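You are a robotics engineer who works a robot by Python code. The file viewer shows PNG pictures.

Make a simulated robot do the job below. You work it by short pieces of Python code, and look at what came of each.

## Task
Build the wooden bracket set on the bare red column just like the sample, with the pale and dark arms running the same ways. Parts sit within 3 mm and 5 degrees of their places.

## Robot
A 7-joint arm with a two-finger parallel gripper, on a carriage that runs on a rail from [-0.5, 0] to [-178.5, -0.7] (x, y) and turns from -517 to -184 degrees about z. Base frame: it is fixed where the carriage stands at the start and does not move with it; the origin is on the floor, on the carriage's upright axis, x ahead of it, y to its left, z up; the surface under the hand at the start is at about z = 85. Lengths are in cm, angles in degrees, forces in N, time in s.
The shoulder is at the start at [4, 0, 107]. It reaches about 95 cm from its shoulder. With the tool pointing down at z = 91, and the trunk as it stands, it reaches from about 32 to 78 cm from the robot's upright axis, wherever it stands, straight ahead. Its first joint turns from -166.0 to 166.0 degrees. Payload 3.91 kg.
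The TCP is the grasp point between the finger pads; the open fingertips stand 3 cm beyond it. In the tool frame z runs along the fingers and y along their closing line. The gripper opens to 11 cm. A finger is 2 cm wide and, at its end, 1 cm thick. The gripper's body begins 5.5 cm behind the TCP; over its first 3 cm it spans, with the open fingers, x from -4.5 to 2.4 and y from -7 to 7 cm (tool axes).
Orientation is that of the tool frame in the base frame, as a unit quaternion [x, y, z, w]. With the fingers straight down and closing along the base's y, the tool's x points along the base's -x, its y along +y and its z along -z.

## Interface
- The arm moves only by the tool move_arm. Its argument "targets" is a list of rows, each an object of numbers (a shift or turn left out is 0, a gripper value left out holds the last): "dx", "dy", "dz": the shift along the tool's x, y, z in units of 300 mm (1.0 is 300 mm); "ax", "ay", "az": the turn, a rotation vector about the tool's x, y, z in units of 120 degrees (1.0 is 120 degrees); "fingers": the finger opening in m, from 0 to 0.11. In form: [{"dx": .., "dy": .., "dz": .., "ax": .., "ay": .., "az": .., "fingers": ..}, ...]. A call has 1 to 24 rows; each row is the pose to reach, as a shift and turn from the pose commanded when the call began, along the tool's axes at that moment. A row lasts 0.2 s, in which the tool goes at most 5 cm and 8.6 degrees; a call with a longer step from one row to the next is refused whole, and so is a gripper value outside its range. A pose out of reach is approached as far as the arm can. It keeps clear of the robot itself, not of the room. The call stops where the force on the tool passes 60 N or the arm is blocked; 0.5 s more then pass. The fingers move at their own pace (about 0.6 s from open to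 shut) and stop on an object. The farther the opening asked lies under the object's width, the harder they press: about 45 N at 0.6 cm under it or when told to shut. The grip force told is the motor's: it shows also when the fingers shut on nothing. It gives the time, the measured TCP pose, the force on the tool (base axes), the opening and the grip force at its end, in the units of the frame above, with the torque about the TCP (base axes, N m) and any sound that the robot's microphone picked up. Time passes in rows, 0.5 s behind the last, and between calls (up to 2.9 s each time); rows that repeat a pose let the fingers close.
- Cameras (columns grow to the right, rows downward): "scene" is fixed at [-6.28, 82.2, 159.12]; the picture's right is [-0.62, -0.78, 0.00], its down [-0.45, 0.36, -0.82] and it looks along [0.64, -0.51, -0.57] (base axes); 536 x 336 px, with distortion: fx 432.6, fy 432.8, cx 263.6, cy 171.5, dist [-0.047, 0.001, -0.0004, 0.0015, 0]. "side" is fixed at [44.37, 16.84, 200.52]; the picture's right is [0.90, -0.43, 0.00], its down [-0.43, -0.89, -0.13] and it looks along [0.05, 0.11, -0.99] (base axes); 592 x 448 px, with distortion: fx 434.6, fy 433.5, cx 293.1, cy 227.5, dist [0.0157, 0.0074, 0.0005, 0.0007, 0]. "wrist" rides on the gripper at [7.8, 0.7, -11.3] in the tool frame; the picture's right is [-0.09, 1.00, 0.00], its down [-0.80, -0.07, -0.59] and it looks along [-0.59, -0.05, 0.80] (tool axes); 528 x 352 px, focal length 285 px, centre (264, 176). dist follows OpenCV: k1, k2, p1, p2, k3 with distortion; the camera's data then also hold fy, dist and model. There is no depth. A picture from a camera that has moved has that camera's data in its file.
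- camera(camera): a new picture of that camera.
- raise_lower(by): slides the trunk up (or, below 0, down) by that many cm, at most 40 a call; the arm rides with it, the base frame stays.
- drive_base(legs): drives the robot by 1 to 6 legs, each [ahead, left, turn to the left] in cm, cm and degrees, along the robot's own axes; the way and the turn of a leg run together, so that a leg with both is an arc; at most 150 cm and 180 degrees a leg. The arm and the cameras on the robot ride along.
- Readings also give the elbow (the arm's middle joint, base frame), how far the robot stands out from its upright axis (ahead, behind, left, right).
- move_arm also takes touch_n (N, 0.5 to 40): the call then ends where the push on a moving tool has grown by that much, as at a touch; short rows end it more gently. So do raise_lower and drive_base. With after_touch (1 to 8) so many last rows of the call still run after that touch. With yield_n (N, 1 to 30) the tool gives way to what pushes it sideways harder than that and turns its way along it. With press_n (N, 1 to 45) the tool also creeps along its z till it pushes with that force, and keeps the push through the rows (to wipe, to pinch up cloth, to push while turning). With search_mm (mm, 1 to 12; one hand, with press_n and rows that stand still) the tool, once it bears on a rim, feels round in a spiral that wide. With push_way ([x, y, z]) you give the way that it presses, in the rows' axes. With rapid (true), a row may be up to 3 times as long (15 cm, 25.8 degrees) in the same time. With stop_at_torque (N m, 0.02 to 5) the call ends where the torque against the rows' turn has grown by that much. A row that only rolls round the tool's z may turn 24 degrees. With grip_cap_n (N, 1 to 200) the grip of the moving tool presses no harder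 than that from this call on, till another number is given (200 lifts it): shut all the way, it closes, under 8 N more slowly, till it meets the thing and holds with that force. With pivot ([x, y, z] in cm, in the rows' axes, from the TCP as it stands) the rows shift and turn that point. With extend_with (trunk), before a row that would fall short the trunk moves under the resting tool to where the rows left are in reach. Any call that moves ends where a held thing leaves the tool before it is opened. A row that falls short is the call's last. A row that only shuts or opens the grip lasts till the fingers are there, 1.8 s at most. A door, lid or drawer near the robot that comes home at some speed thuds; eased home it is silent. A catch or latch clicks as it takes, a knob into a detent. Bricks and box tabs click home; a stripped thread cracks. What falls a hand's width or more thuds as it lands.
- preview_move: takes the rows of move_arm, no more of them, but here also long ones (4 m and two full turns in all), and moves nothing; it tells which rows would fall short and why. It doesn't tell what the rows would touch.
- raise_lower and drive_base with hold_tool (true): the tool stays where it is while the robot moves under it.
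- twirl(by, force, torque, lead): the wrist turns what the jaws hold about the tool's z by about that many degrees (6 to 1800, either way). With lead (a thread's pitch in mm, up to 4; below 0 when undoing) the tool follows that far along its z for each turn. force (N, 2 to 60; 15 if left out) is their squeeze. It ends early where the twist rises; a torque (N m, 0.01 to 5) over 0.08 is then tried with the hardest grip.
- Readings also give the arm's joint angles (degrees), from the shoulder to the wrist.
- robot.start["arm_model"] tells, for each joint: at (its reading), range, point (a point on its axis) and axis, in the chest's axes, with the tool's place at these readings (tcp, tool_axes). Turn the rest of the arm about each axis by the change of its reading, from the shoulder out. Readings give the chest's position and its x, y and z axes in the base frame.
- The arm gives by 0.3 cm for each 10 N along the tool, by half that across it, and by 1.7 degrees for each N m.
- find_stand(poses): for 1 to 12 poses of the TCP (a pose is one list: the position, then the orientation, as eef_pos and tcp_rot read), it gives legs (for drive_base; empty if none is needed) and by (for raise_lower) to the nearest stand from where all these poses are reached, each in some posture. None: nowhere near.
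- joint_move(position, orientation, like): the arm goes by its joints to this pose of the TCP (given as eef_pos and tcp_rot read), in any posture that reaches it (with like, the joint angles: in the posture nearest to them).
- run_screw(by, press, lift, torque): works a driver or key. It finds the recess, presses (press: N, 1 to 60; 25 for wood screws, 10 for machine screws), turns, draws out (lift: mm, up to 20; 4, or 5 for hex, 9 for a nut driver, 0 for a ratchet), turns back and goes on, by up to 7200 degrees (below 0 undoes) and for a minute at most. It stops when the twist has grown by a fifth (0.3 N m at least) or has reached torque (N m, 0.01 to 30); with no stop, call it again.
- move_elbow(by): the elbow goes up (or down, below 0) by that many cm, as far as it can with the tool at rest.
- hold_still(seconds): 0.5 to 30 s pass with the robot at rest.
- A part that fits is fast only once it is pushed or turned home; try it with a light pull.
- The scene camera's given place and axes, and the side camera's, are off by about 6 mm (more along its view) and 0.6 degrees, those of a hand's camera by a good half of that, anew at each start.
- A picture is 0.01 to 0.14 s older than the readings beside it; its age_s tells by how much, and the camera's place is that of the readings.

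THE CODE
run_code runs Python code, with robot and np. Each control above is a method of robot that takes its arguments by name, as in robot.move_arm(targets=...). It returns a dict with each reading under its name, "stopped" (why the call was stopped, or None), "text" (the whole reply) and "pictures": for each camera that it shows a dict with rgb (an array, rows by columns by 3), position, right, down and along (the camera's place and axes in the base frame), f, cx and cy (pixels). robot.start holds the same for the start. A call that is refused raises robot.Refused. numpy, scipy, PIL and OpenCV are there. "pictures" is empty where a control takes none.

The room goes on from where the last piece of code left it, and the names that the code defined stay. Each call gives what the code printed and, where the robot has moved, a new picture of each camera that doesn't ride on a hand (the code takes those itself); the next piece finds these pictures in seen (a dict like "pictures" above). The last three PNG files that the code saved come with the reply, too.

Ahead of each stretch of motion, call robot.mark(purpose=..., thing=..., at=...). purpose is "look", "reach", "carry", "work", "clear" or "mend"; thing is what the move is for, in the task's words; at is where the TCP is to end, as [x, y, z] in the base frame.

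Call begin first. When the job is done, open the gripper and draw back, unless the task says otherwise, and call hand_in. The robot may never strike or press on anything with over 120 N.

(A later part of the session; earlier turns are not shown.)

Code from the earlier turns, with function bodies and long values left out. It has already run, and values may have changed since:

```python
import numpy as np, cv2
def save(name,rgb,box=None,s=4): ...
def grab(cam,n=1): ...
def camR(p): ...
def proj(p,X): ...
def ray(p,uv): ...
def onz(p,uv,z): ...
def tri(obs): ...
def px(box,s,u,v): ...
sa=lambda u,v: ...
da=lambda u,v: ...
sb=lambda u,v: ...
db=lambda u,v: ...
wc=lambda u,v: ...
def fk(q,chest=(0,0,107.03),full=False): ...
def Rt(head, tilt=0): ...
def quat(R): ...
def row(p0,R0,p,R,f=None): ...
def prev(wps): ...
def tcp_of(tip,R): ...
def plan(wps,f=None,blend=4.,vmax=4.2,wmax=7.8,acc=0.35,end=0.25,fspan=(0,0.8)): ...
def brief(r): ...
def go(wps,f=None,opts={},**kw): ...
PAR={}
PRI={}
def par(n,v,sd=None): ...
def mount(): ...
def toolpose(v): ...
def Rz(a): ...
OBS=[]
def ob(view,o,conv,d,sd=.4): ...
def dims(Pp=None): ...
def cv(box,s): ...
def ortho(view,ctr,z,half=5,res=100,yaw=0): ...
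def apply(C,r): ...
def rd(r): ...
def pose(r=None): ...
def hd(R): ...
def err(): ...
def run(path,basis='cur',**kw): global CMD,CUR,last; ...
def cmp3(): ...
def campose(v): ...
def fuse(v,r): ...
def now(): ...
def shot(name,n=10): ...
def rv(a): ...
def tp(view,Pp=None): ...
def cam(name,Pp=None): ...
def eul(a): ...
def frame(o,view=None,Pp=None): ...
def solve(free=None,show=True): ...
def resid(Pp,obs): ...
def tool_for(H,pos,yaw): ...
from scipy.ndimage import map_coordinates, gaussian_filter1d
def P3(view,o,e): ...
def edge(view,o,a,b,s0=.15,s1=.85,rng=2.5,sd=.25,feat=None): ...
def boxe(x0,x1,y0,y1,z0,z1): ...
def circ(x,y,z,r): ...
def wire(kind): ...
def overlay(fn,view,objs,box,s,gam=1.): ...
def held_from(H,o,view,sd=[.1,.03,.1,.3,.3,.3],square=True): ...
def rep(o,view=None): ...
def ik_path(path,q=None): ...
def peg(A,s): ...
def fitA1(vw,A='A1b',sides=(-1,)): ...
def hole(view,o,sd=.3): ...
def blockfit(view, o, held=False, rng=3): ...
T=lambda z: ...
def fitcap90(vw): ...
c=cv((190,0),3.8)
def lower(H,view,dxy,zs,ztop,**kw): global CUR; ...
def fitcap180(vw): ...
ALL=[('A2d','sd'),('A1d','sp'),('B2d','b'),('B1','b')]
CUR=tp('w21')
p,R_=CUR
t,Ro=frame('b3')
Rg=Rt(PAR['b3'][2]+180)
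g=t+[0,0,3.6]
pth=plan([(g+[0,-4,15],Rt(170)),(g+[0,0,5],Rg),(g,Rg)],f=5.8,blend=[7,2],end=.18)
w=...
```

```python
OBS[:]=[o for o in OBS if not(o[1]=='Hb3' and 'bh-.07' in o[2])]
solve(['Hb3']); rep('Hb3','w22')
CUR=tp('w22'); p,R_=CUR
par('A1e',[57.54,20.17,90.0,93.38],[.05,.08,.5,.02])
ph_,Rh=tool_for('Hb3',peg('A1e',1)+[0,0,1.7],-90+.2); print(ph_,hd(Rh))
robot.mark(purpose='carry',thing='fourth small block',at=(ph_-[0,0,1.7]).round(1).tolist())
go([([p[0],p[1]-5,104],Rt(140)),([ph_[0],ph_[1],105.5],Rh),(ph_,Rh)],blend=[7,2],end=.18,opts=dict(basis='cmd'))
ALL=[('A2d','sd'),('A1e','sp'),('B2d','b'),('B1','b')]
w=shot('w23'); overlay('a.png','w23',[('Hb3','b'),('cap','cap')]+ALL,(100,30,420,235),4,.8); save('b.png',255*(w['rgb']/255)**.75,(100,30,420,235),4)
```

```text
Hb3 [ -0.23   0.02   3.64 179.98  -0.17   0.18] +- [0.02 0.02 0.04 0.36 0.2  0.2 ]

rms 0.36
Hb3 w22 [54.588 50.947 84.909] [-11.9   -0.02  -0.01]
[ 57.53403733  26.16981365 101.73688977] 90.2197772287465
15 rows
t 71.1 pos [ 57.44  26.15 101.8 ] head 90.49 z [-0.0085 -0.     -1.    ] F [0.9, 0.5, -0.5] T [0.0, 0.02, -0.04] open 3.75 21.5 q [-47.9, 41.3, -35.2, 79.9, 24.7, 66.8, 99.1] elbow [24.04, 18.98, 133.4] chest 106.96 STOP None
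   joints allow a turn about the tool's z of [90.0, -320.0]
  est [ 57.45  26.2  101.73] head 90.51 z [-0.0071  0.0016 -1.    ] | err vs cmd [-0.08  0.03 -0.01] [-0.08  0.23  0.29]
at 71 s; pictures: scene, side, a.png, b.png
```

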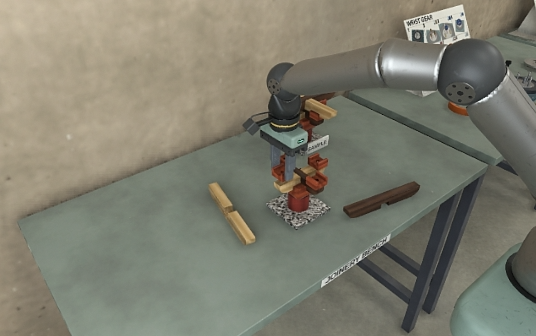

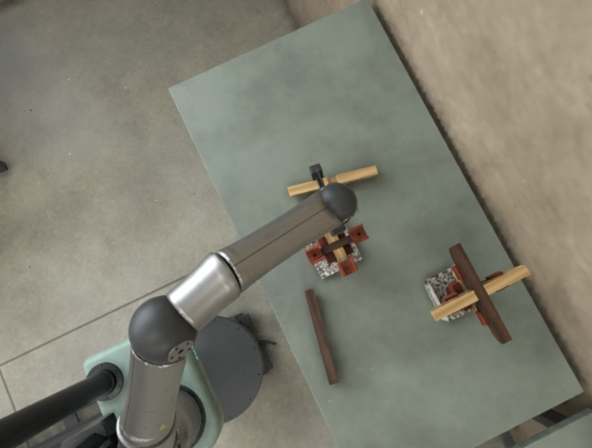

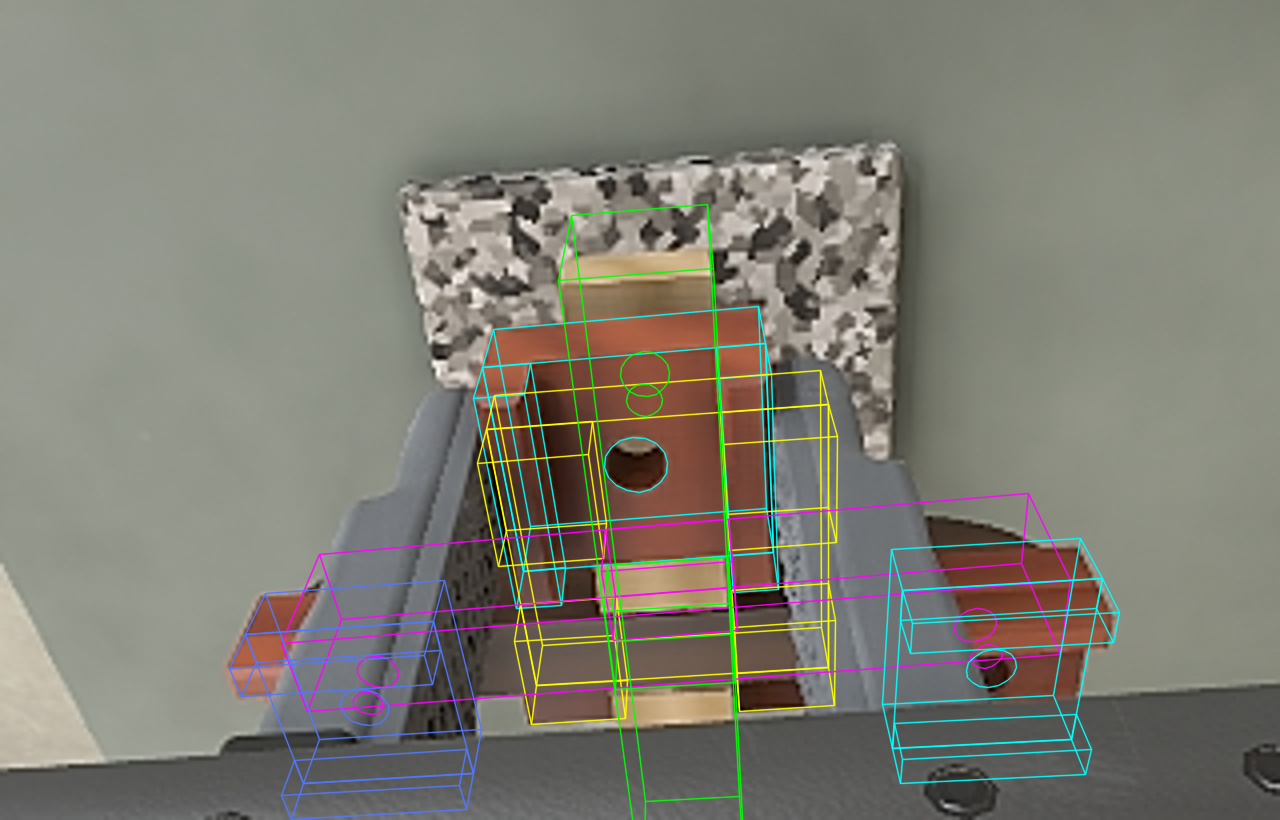

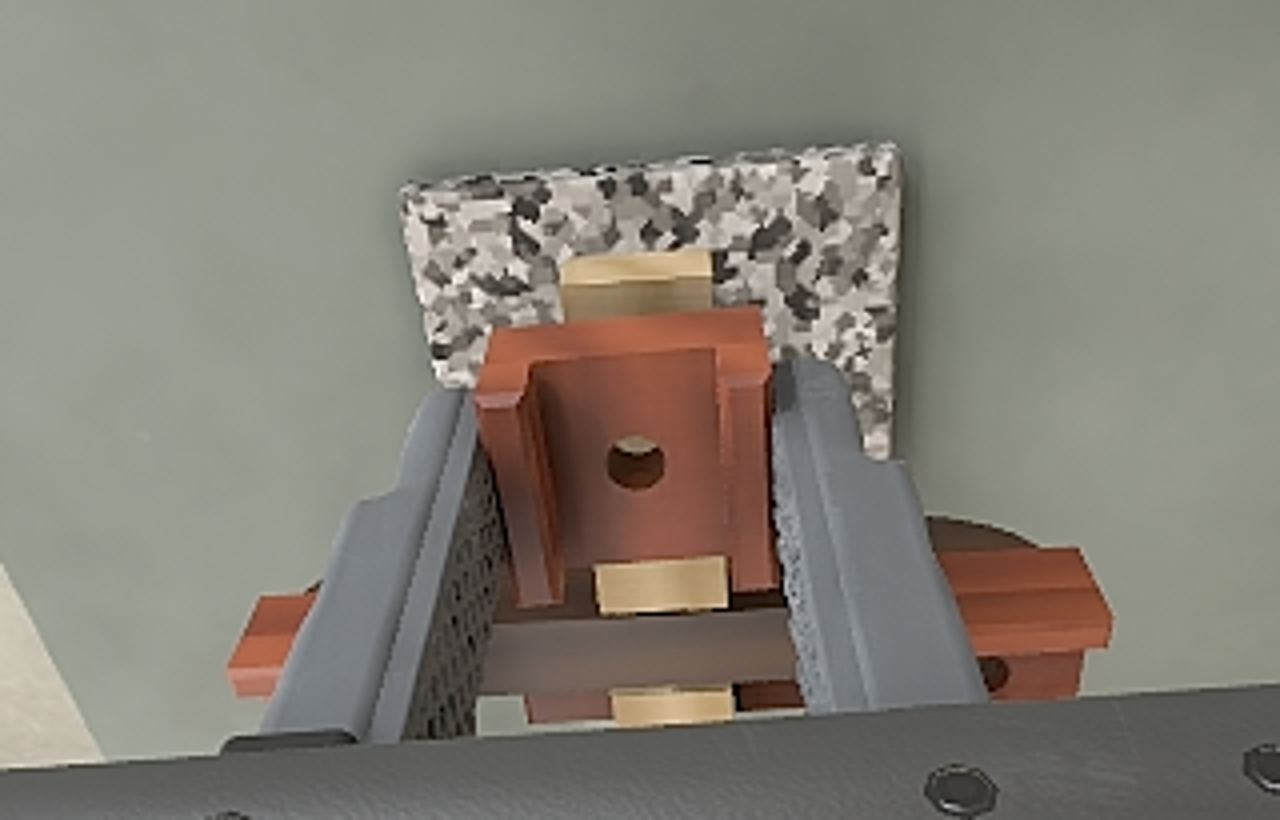

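```python
c=cv((100,30),4)
ob('w23','A1e',c,{'Ls/2,w/2,h':(559,285),'Ls/2,-w/2,h':(711,274),'nw/2,w/2,h':(601,615),'nw/2,-w/2,h':(729,608),'-nw/2,w/2,h':(611,694),'-nw/2,-w/2,h':(733,688)})
ob('w23','cap',c,{'-cs_/2,-cs_/2,ct':(528,724),'cc/2,-cs_/2,ct':(737,711)},.5)
solve(['v_w23','A1e']); rep('Hb3','w23'); print(peg('A1e',1))
```

```text
v_w23 [ 0.04 -0.01 -0.01  0.01 -0.01  0.02] +- [0.03 0.03 0.03 0.06 0.06 0.06]
A1e [57.52 20.1  89.71 93.39] +- [0.03 0.03 0.18 0.02]

rms 0.51
Hb3 w23 [57.486 25.971 98.075] [-89.49  -0.07  -0.22]
[57.55144926 25.875928   96.40072647]
at 71 s; pictures: none, as the robot has not moved
```

```python
lower('Hb3','w23',(.05,-.04),(1.45,1.2,.98,.76,.54,.32,.12,-.03,-.1),96.39,touch_n=3.5)
w=shot('w24'); rep('Hb3','w24')
ALL=[('A2d','sd'),('A1e','sp'),('B2d','b'),('B1','b')]
overlay('a.png','w24',[('Hb3','b'),('A1e','sp')],(100,30,420,235),4,.8)
save('b.png',255*(w['rgb']/255)**.55,(205,90,315,205),6)
S=grab('scene',8); save('c.png',S['rgb'],(260,135,350,215),10)
```

```text
t 73.1 pos [57.45 26.21 99.98] head 90.49 z [-0.0057  0.0028 -1.    ] F [0.2, 0.0, 1.0] T [0.02, 0.04, -0.04] open 3.75 21.7 q [-47.5, 42.4, -34.6, 80.9, 25.3, 64.8, 98.5] elbow [24.59, 18.99, 132.94] chest 106.96 STOP None
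   joints allow a turn about the tool's z of [90.0, -320.0]
  est [57.46 26.25 99.96] head 90.52 z [-0.0062  0.0029 -1.    ] | err vs cmd [-0.13  0.11  0.01] [-0.    0.18  0.3 ]
Hb3 w24 [57.458 26.027 96.319] [-89.5   -0.    -0.18]
at 73 s; pictures: scene, side, a.png, b.png, c.png
```

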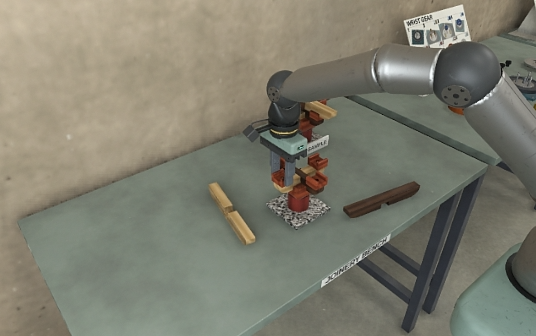

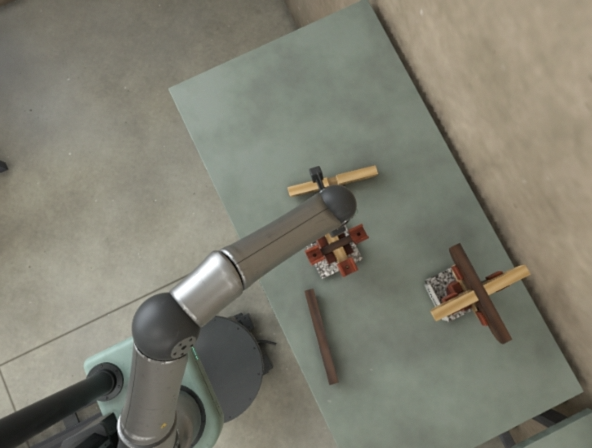

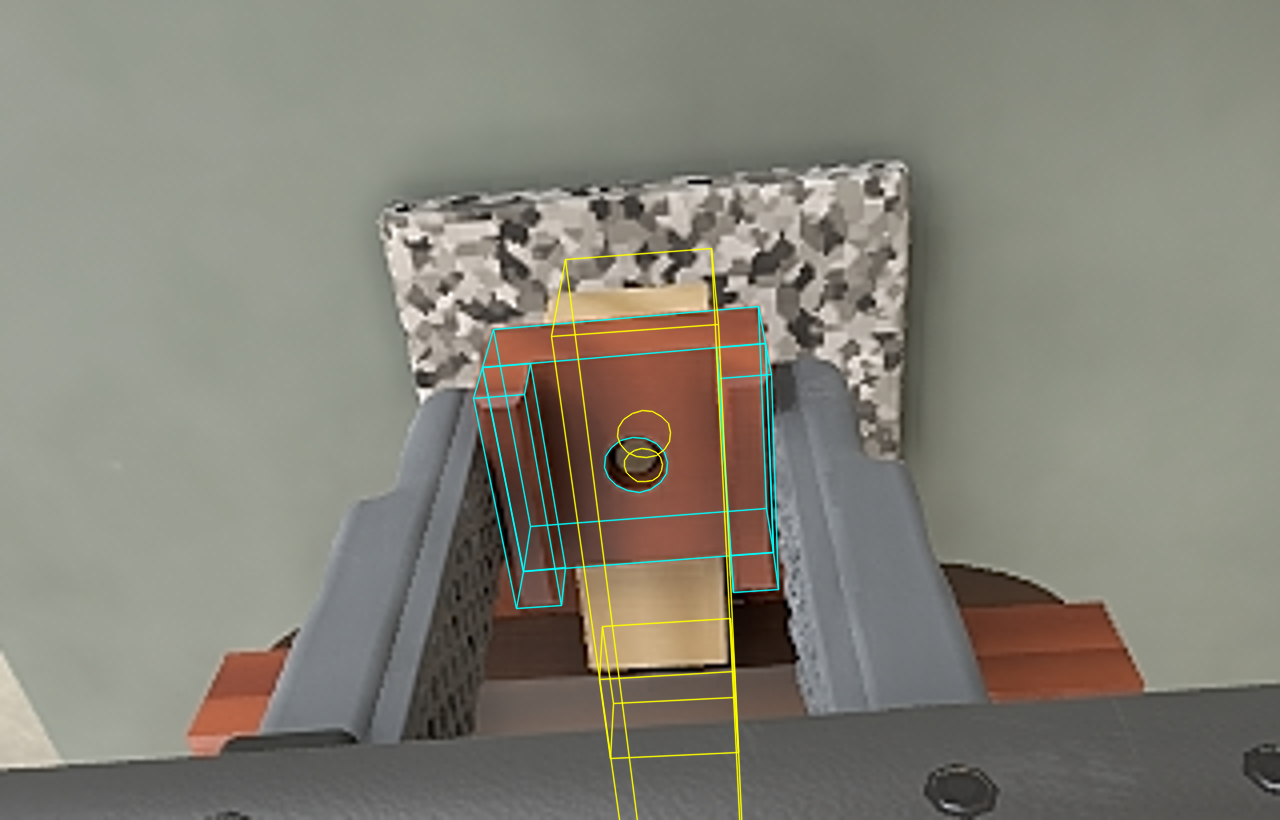

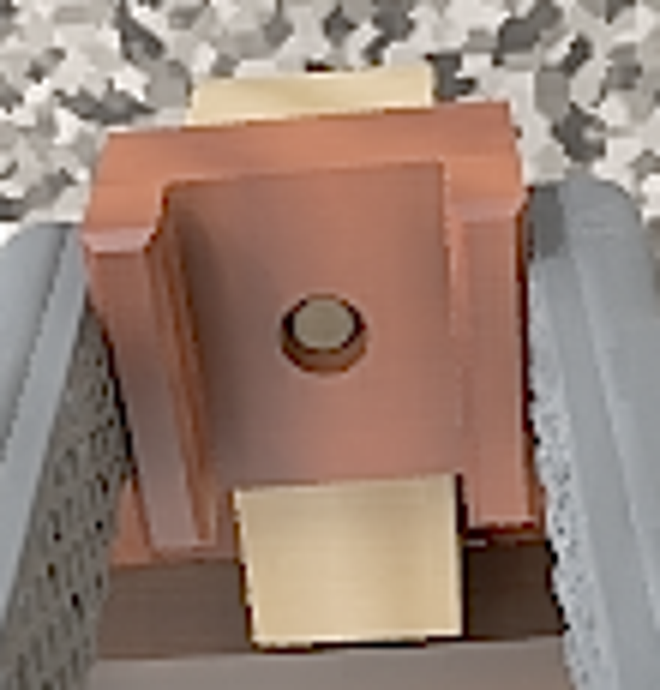

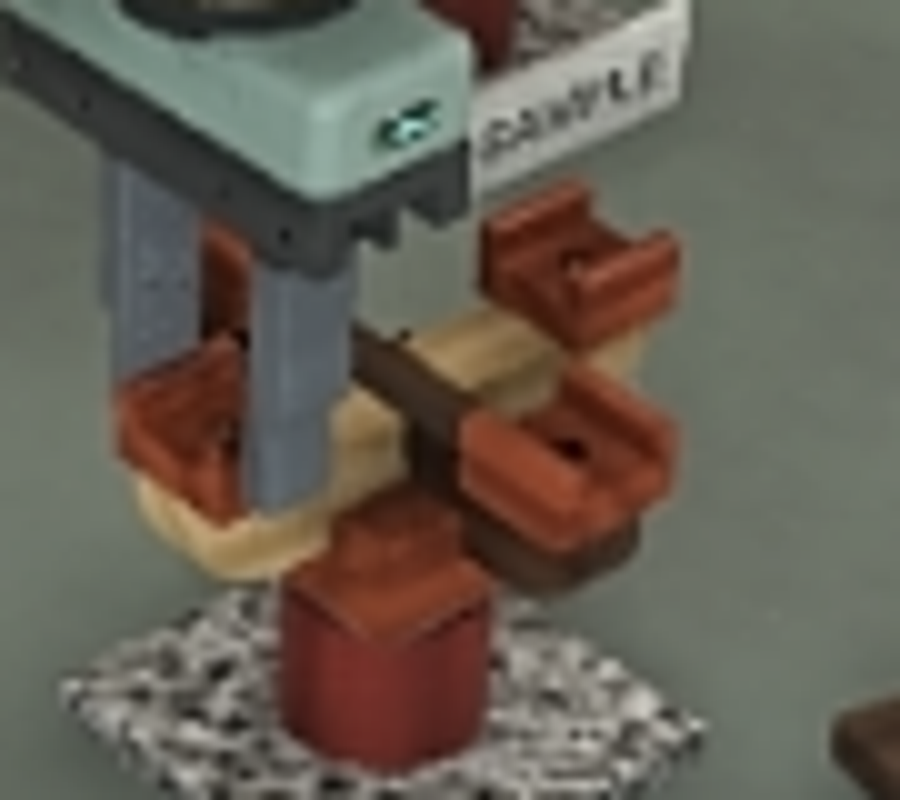

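```python
CUR=tp('w24'); p,R_=CUR
par('B3',[57.48,26.0,90.5,96.39],[.1,.1,2,.02])
robot.mark(purpose='clear',thing='fourth small block',at=(p+[0,0,4]).round(1).tolist())
run([(p+[0,0,.05],R_,5.4)]+plan([(p+[0,0,4],R_)],acc=.4,end=.5))
t,Ro=frame('lp'); Rg=Rt(PAR['lp'][2]+180); g=t+Ro@[-2.4,0,4.4]
robot.mark(purpose='reach',thing='long pale arm',at=g.round(1).tolist())
pth=plan([(g+[0,0,14.5],Rt(140)),(g+[0,0,5],Rg),(g,Rg)],f=4.8,blend=[4,2],end=.18)
if 'every row' in prev([x[:2] for x in pth])['text']:
    run(pth+[(g,Rg,4.8),(g,Rg,0)],basis='cmd',grip_cap_n=200)
    w=shot('w25'); held_from('Hlp','lp','w25',[.1,.04,.05,.4,.15,.2],square=False)
    PAR['Hlp'][1]=0; PAR['Hlp'][3]=180; PRI['Hlp'][0][:]=PAR['Hlp']
    overlay('a.png','w25',[('Hlp','lp')],(150,0,370,225),5.5); save('b.png',w['rgb'],(150,0,370,225),5.5)
```

```text
t 74.5 pos [ 57.54  25.94 104.03] head 90.49 z [-0.0057  0.0028 -1.    ] F [-0.6, -0.8, 0.0] T [0.04, 0.01, -0.01] open 5.36 0.0 q [-47.7, 39.9, -35.5, 78.4, 23.7, 69.4, 99.6] elbow [23.51, 18.21, 134.1] chest 106.96 STOP None
   joints allow a turn about the tool's z of [90.0, -320.0]
  est [ 57.51  26.01 104.01] head 90.54 z [-0.0061  0.0025 -1.    ] | err vs cmd [-0.07 -0.12  0.06] [-0.03  0.17  0.32]
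every row is in reach
t 78.3 pos [62.98 36.58 89.05] head 168.75 z [-0.0044 -0.0036 -1.    ] F [-0.5, -0.6, 0.8] T [-0.01, 0.04, 0.02] open 2.32 44.8 q [-39.3, 63.0, -17.1, 53.0, 16.6, 66.3, 35.7] elbow [32.07, 21.91, 120.82] chest 107.07 STOP None
   mean force [0.11, -0.31, -0.02]
   joints allow a turn about the tool's z of [150.0, -230.0]
  est [62.89 36.53 89.11] head 168.72 z [-0.0042 -0.0039 -1.    ] | err vs cmd [-0.19 -0.09 -0.16] [-0.23  0.24  0.05]
in hand [-2.58  0.14  4.23] [179.95  -0.19   0.27]
at 78 s; pictures: scene, side, a.png, b.png
```

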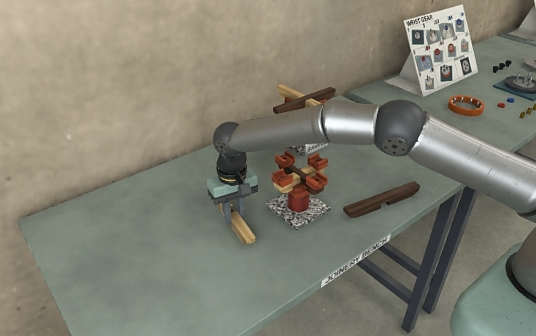

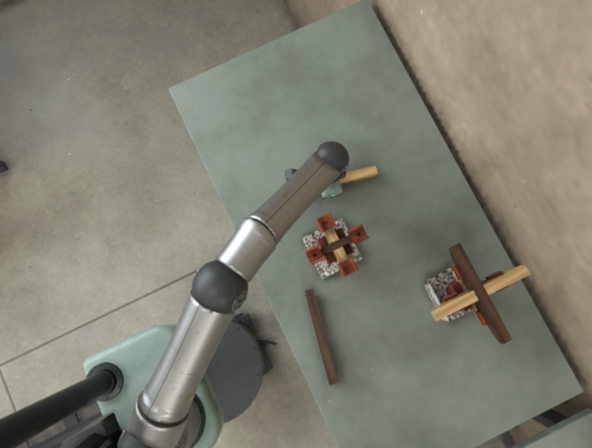

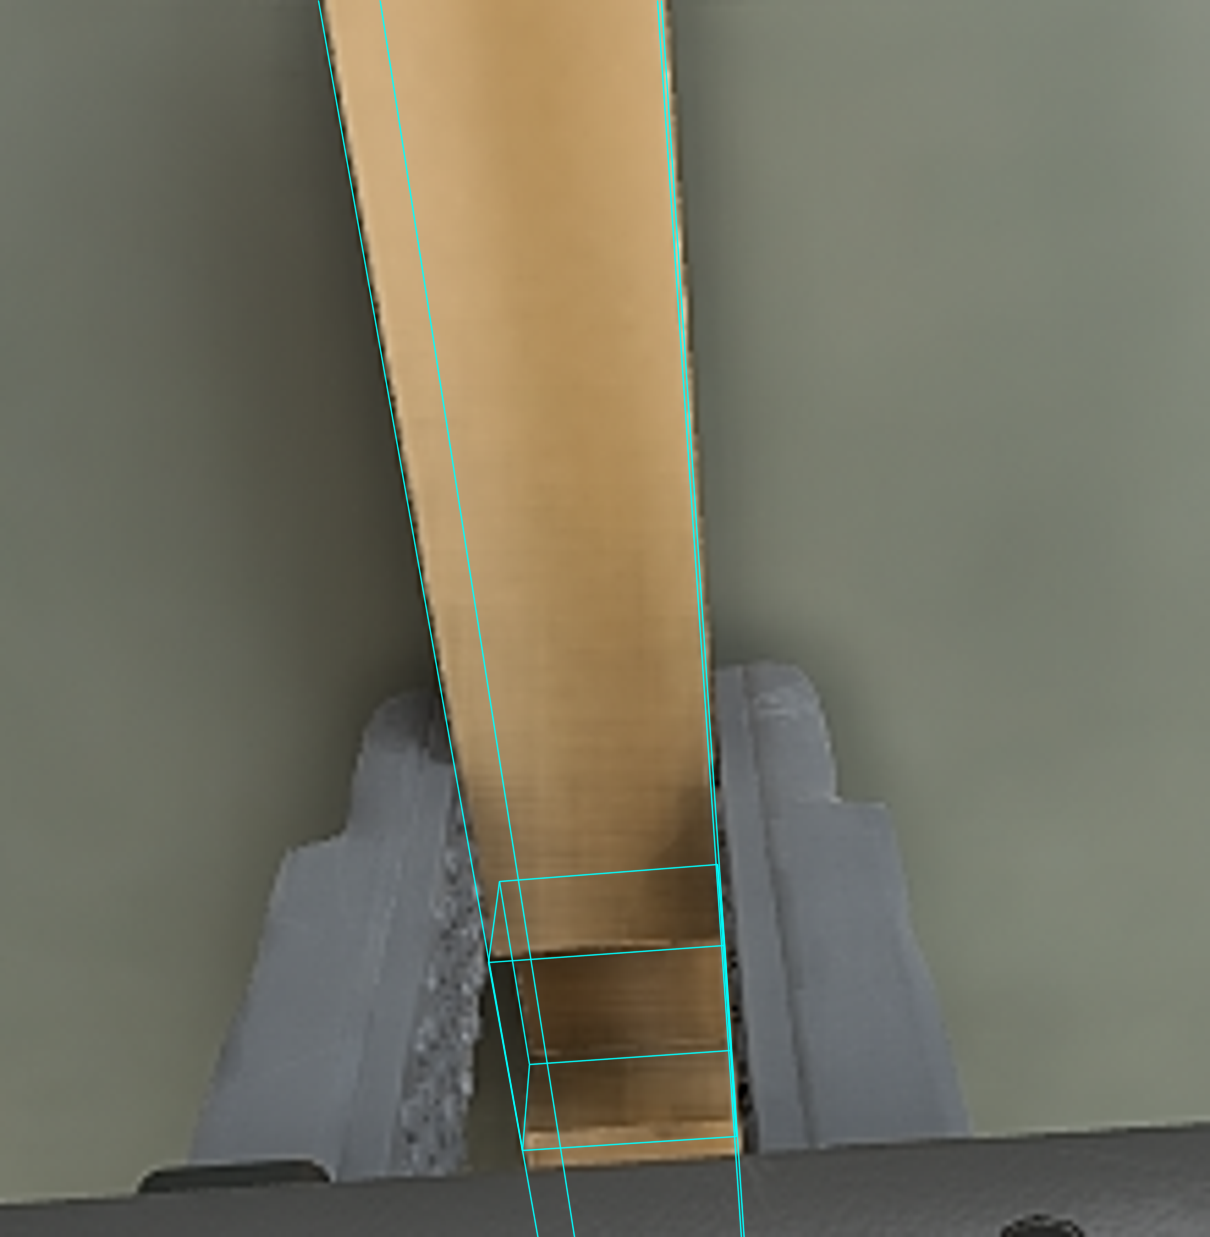

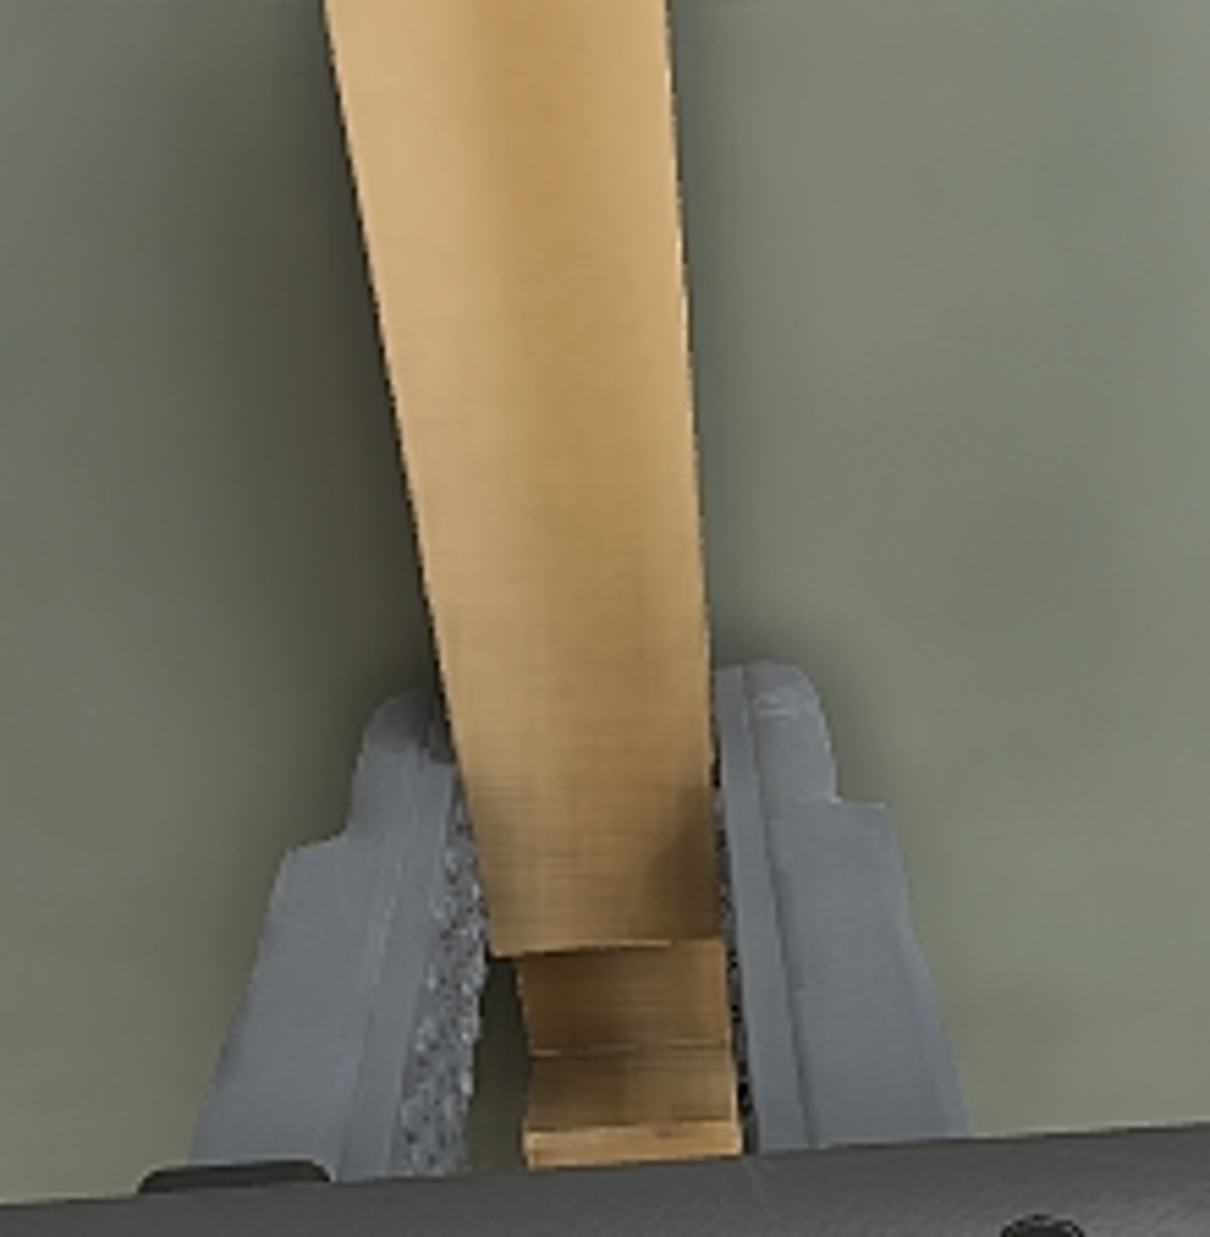

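```python
c=cv((150,0),5.5)
ob('w25','Hlp',c,{'-nl/2,-w/2,h':(490,959),'-nl/2,w/2,h':(722,941),'nl/2,-w/2,h':(522,1139),'nl/2,w/2,h':(738,1126),'nl/2,-w/2,h/2':(531,1058),'nl/2,w/2,h/2':(730,1044)})
edge('w25','Hlp','-9,w/2,h','-3,w/2,h',.02,.98,feat='yel'); edge('w25','Hlp','-9,-w/2,h','-3,-w/2,h',.02,.98,feat='yel')
solve(['Hlp','nl']); rep('Hlp','w25')
Dn=grab('side',8); cd_=cam('D'); cd_['rgb']=Dn['rgb']; save('c.png',ortho(cd_,PAR['cap'],98.4,half=10,res=40),None,1)
CUR=tp('w25'); p,R_=CUR; ZB=96.39+1.21
ph_,Rh=tool_for('Hlp',[57.55,20.17,ZB+1.8],0.2); print(ph_,hd(Rh))
robot.mark(purpose='carry',thing='long pale arm',at=(ph_-[0,0,1.8]).round(1).tolist())
go([([p[0]-1,p[1]-1,107],Rt(171)),([ph_[0],ph_[1],107.3],Rh),(ph_,Rh)],blend=[5,2],end=.18,opts=dict(basis='cmd'))
ALL=[('B2d','b'),('B1','b'),('B3','b'),('B4','b')]
w=shot('w26'); overlay('a.png','w26',[('Hlp','lp')]+ALL,(100,0,420,225),4,.8); save('b.png',255*(w['rgb']/255)**.75,(100,0,420,225),4)
```

```text
edge w25 Hlp -9,w/2,h > -3,w/2,h [(-0.7, 24), (-0.5, 21)]
  edge w25 Hlp -9,-w/2,h > -3,-w/2,h [(-0.8, 21), (-0.7, 19)]
Hlp [ -2.53   0.01   4.27 179.87  -0.23   0.26] +- [0.03 0.01 0.04 0.09 0.15 0.19]
nl 2.53(0.03)
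rms 0.64
Hlp w25 [65.356 36.03  84.831] [-11.41  -0.04  -0.01]
[ 55.03998224  20.16299653 103.6827518 ] -179.6731668020069
12 rows
t 81.1 pos [ 55.06  20.29 103.74] head -179.66 z [-0.01   -0.008  -0.9999] F [0.3, 0.5, -1.3] T [0.01, 0.02, 0.0] open 2.32 45.5 q [-35.2, 30.3, -19.0, 89.7, 10.4, 62.5, 13.3] elbow [22.91, 11.65, 137.9] chest 107.09 STOP None
   joints allow a turn about the tool's z of [190.0, -240.0]
  est [ 55.04  20.18 103.77] head -179.69 z [-0.0102 -0.0081 -0.9999] | err vs cmd [0.   0.02 0.09] [-0.2   0.36 -0.01]
at 81 s; pictures: scene, side, c.png, a.png, b.png
```

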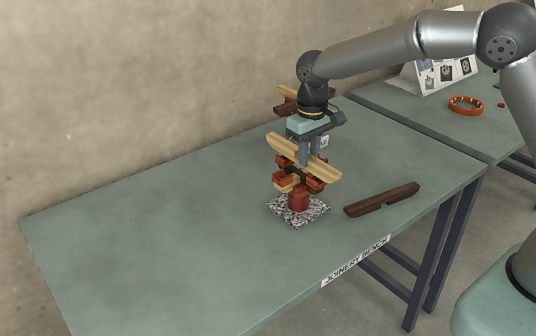

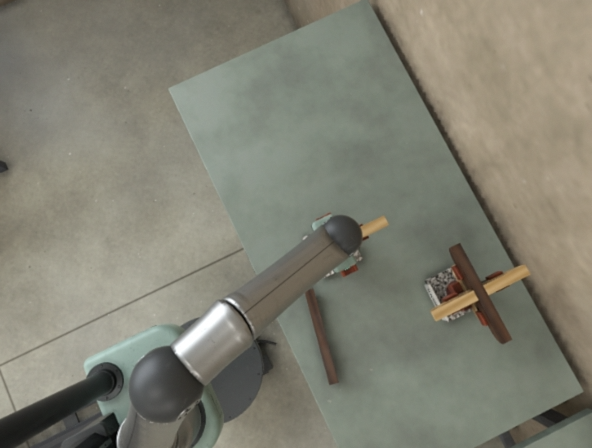

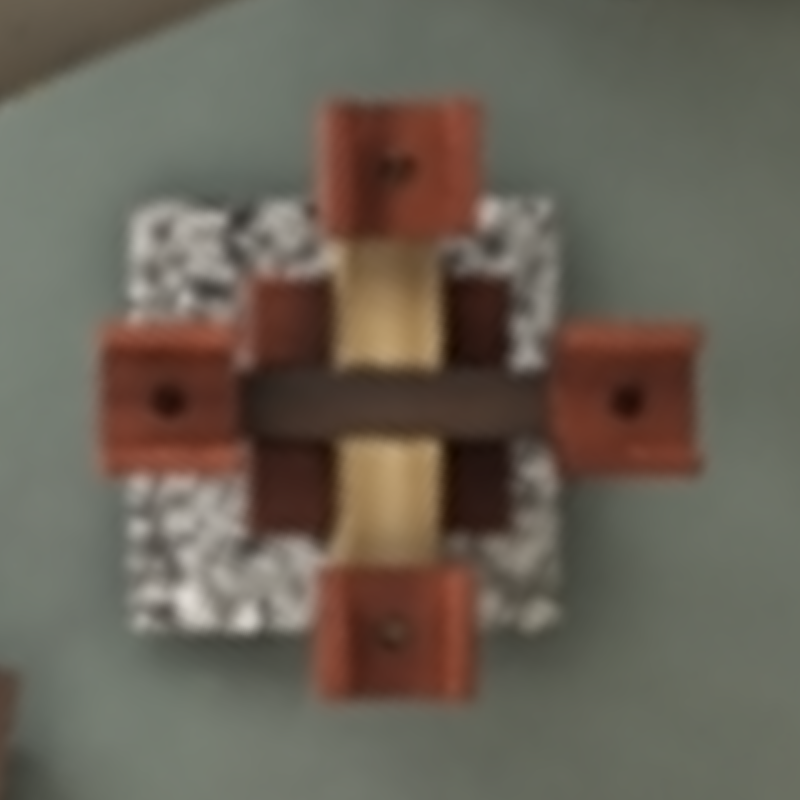

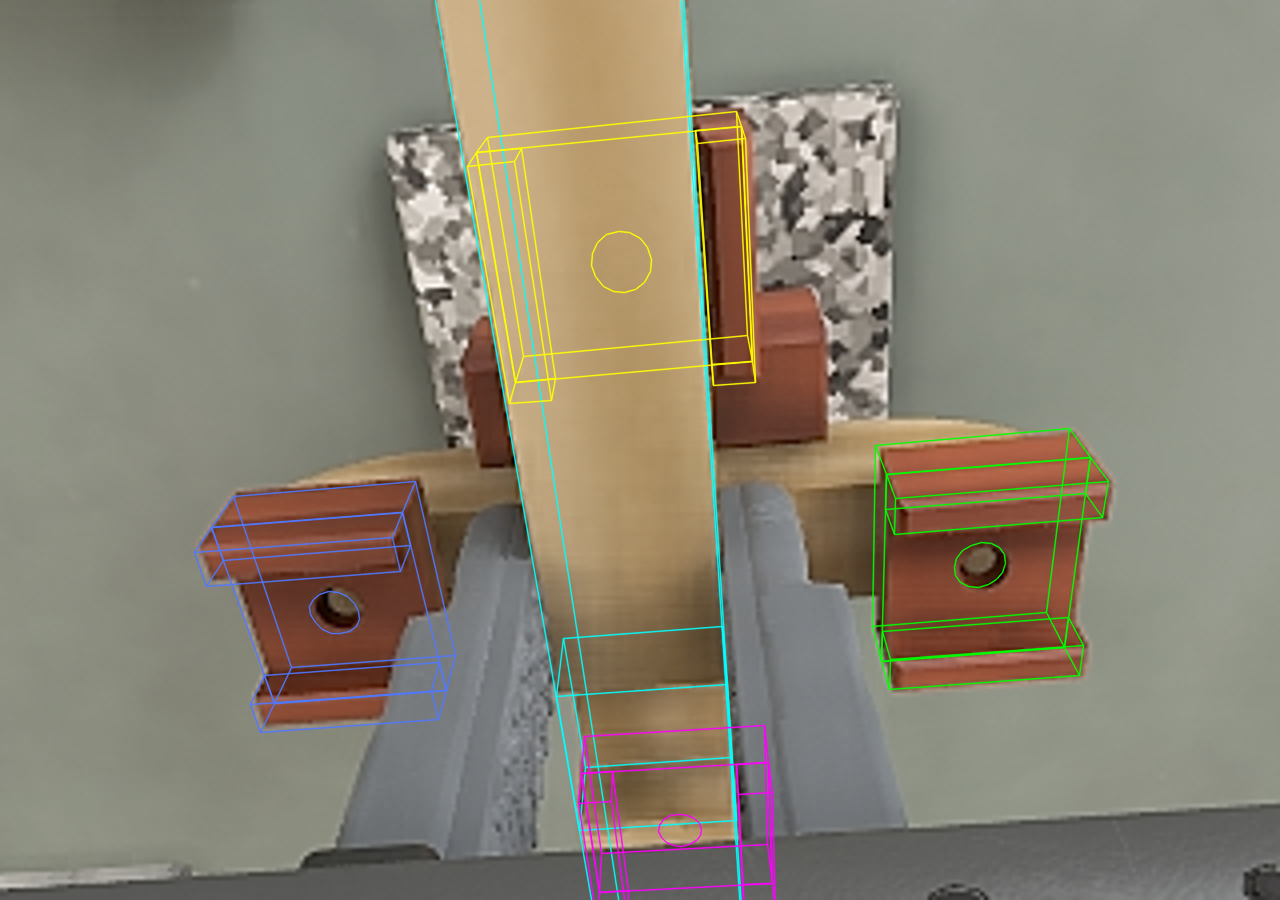

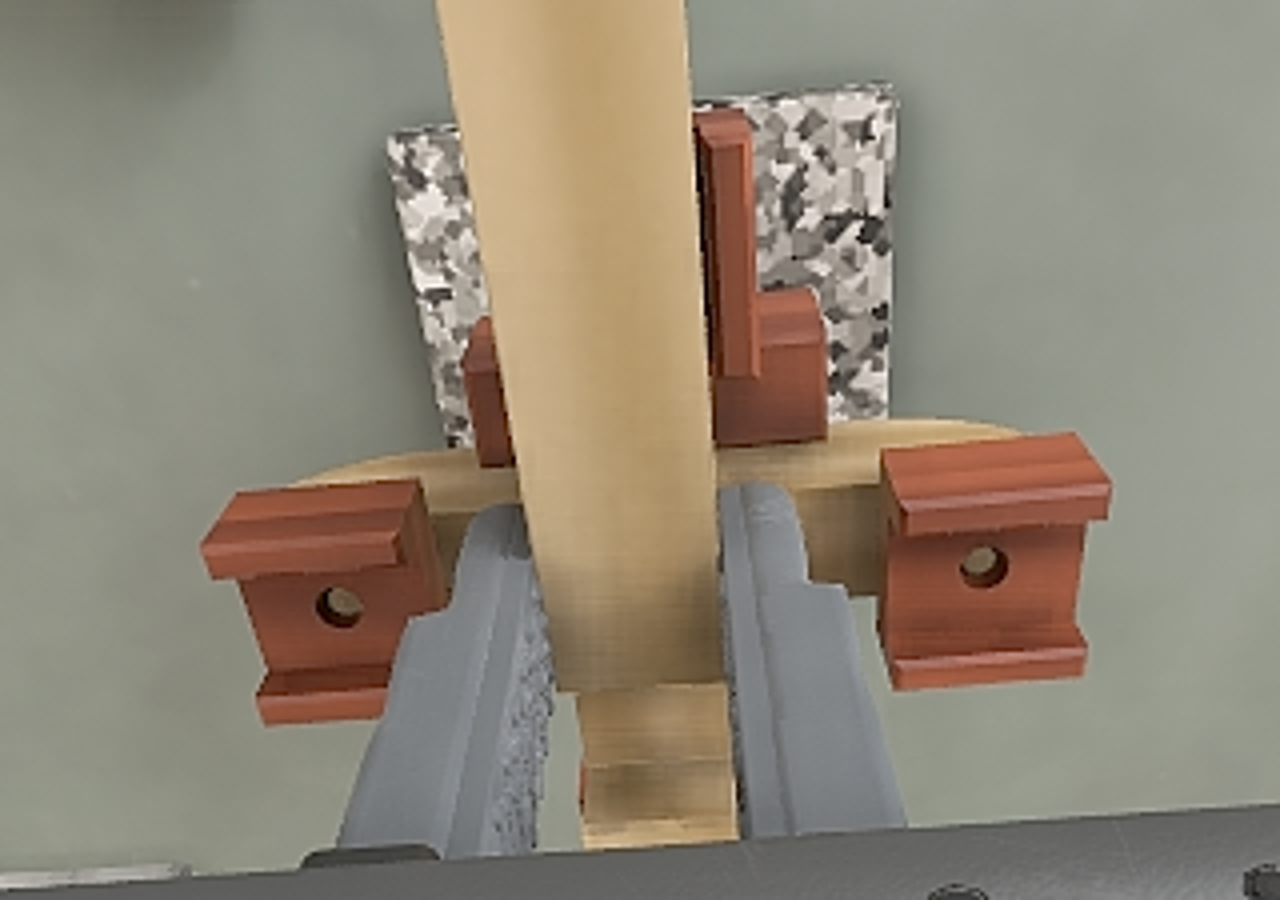

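```python
c=cv((100,0),4)
par('B2e',[51.76,20.2,0.4,96.39],[.1,.1,2,.02])
ob('w26','cap',c,{'-cc/2,-cs_/2,ct':(480,469),'-cc/2,cs_/2,ct':(829,439),'-cs_/2,cs_/2,cb':(812,286),'-cs_/2,-cs_/2,ct':(462,367)},.5)
ob('w26','B3',c,{'0,0,bf':(983,566),'-bl/2,bw/2,0':(881,451),'bl/2,bw/2,0':(1075,431),'bl/2,bw/2,bh':(1113,482),'bl/2,-bw/2,bh':(1085,676),'-bl/2,-bw/2,bh':(896,691),'bl/2,bc/2,bh':(1108,519)})
ob('w26','B4',c,{'0,0,bf':(339,606),'-bl/2,bw/2,0':(237,493),'bl/2,bw/2,0':(419,478),'-bl/2,bw/2,bh':(200,546),'-bl/2,bc/2,bh':(211,580),'-bl/2,-bw/2,bh':(263,727)})
ob('w26','B2e',c,{'-bl/2,bw/2,0':(744,108),'bl/2,bw/2,bh':(760,376)})
edge('w26','B2e','-bl/2,bw/2,bh-.07','.3,bw/2,bh-.07',feat='red')
solve(['v_w26','B3','B4','B2e']); rep('Hlp','w26')
O=ortho(cd_,PAR['cap'],97.6,half=10,res=40)
red=np.clip(O[...,0]-O[...,1]-15,0,30)/30
for nm,(x,y) in dict(B2=(51.77,20.2),B1=(63.33,20.2),B3=(57.5,26),B4=(57.5,14.4)).items():
    u=int((x-PAR['cap'][0]+10)*40); v=int((10-(y-PAR['cap'][1]))*40)
    if nm in('B1','B2'):
        pr=(O[v-110:v+110,u-45:u+45,0]-O[v-110:v+110,u-45:u+45,1]).mean(1); g_=gaussian_filter1d(pr,4,order=1); e=(g_[:50].argmax()+170+g_[170:].argmin())/2+v-110+.5; print(nm,'y',PAR['cap'][1]+10-e/40)
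    else:
        pr=(O[v-45:v+45,u-110:u+110,0]-O[v-45:v+45,u-110:u+110,1]).mean(0); g_=gaussian_filter1d(pr,4,order=1); e=(g_[:50].argmax()+170+g_[170:].argmin())/2+u-110+.5; print(nm,'x',PAR['cap'][0]-10+e/40)
```

```text
edge w26 B2e -bl/2,bw/2,bh-.07 > .3,bw/2,bh-.07 [(-2.0, 24), (-1.8, 20)]
v_w26 [ 0.02 -0.09  0.04 -0.02 -0.   -0.01] +- [0.02 0.02 0.03 0.06 0.06 0.06]
B3 [57.57 26.02 90.98 96.39] +- [0.03 0.03 0.32 0.02]
B4 [57.47 14.34 89.93 96.39] +- [0.03 0.03 0.39 0.02]
B2e [51.76 20.21 -0.19 96.39] +- [0.03 0.02 0.5  0.02]

rms 0.72
Hlp w26 [57.546 20.083 99.516] [ 0.18  0.35 -0.22]
B2 y 20.254591265848983
B1 y 20.217091265848985
B3 x 57.58652659473888
B4 x 57.486526594738876
at 81 s; pictures: none, as the robot has not moved
```

```python
CUR=tp('w26')
def T(z):
    p,R_=tool_for('Hlp',[57.51,20.19,ZB+z],0.0); return p,rv([0,.15,0])@R_
run([(*T(z),None) for z in (1.65,1.35,1.1,.88,.66,.44,.22,.02,-.15,-.3,-.42)],touch_n=6)
w=shot('w27')
def fitB(vw):
    edge(vw,'cap','-cs_/2,-cs_/2,ct-.1','-cc/2,-cs_/2,ct-.1',feat='red',rng=3.5); edge(vw,'cap','-cs_/2,cs_/2,ct-.1','-cc/2,cs_/2,ct-.1',feat='red',rng=3.5)
    edge(vw,'B3','-bl/2,-bw/2,bh-.07','bl/2,-bw/2,bh-.07',feat='red',rng=3.5); edge(vw,'B4','-bl/2,-bw/2,bh-.07','0,-bw/2,bh-.07',feat='red',rng=3.5)
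fitB('w27'); solve(['v_w27']); rep('Hlp','w27')
ALL=[('B2e','b'),('B3','b'),('B4','b')]
overlay('a.png','w27',[('Hlp','lp')]+ALL,(100,0,420,225),4,.8)
S=grab('scene',8); save('b.png',S['rgb'],(255,125,355,215),10)
```

```text
t 83.7 pos [ 55.05  20.38 101.9 ] head -179.54 z [-0.004 -0.002 -1.   ] F [0.5, 0.3, 0.2] T [-0.05, 0.0, 0.02] open 2.32 45.0 q [-34.9, 31.2, -18.5, 91.3, 11.0, 59.4, 13.0] elbow [23.3, 12.07, 137.48] chest 107.09 STOP stopped in row 11: the force on the tool changed by as much as was asked; the commanded pose now lies on the row's line, as far along as the tool got
   joints allow a turn about the tool's z of [190.0, -240.0]
   stopped in row 11 the force on the tool changed by as much as was asked; the commanded pose now lies on the row's line, as far along as the tool got
  est [ 55.08  20.25 101.92] head -179.66 z [-0.0033 -0.0011 -1.    ] | err vs cmd [ 0.08 -0.02  0.59] [-0.02  0.16  0.19]
  edge w27 cap -cs_/2,-cs_/2,ct-.1 > -cc/2,-cs_/2,ct-.1 [(0.1, 9), (0.1, 10)]
  edge w27 cap -cs_/2,cs_/2,ct-.1 > -cc/2,cs_/2,ct-.1 [(-1.0, 18), (-0.9, 14)]
  edge w27 B3 -bl/2,-bw/2,bh-.07 > bl/2,-bw/2,bh-.07 [(1.1, 27), (1.2, 24)]
  edge w27 B4 -bl/2,-bw/2,bh-.07 > 0,-bw/2,bh-.07 [(0.9, 21), (0.8, 21)]
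v_w27 [-0.   -0.03 -0.1  -0.02  0.    0.02] +- [0.03 0.01 0.04 0.06 0.06 0.05]

rms 0.56
Hlp w27 [57.584 20.244 97.541] [ 0.24 -0.04  0.18]
at 84 s; pictures: scene, side, a.png, b.png
```

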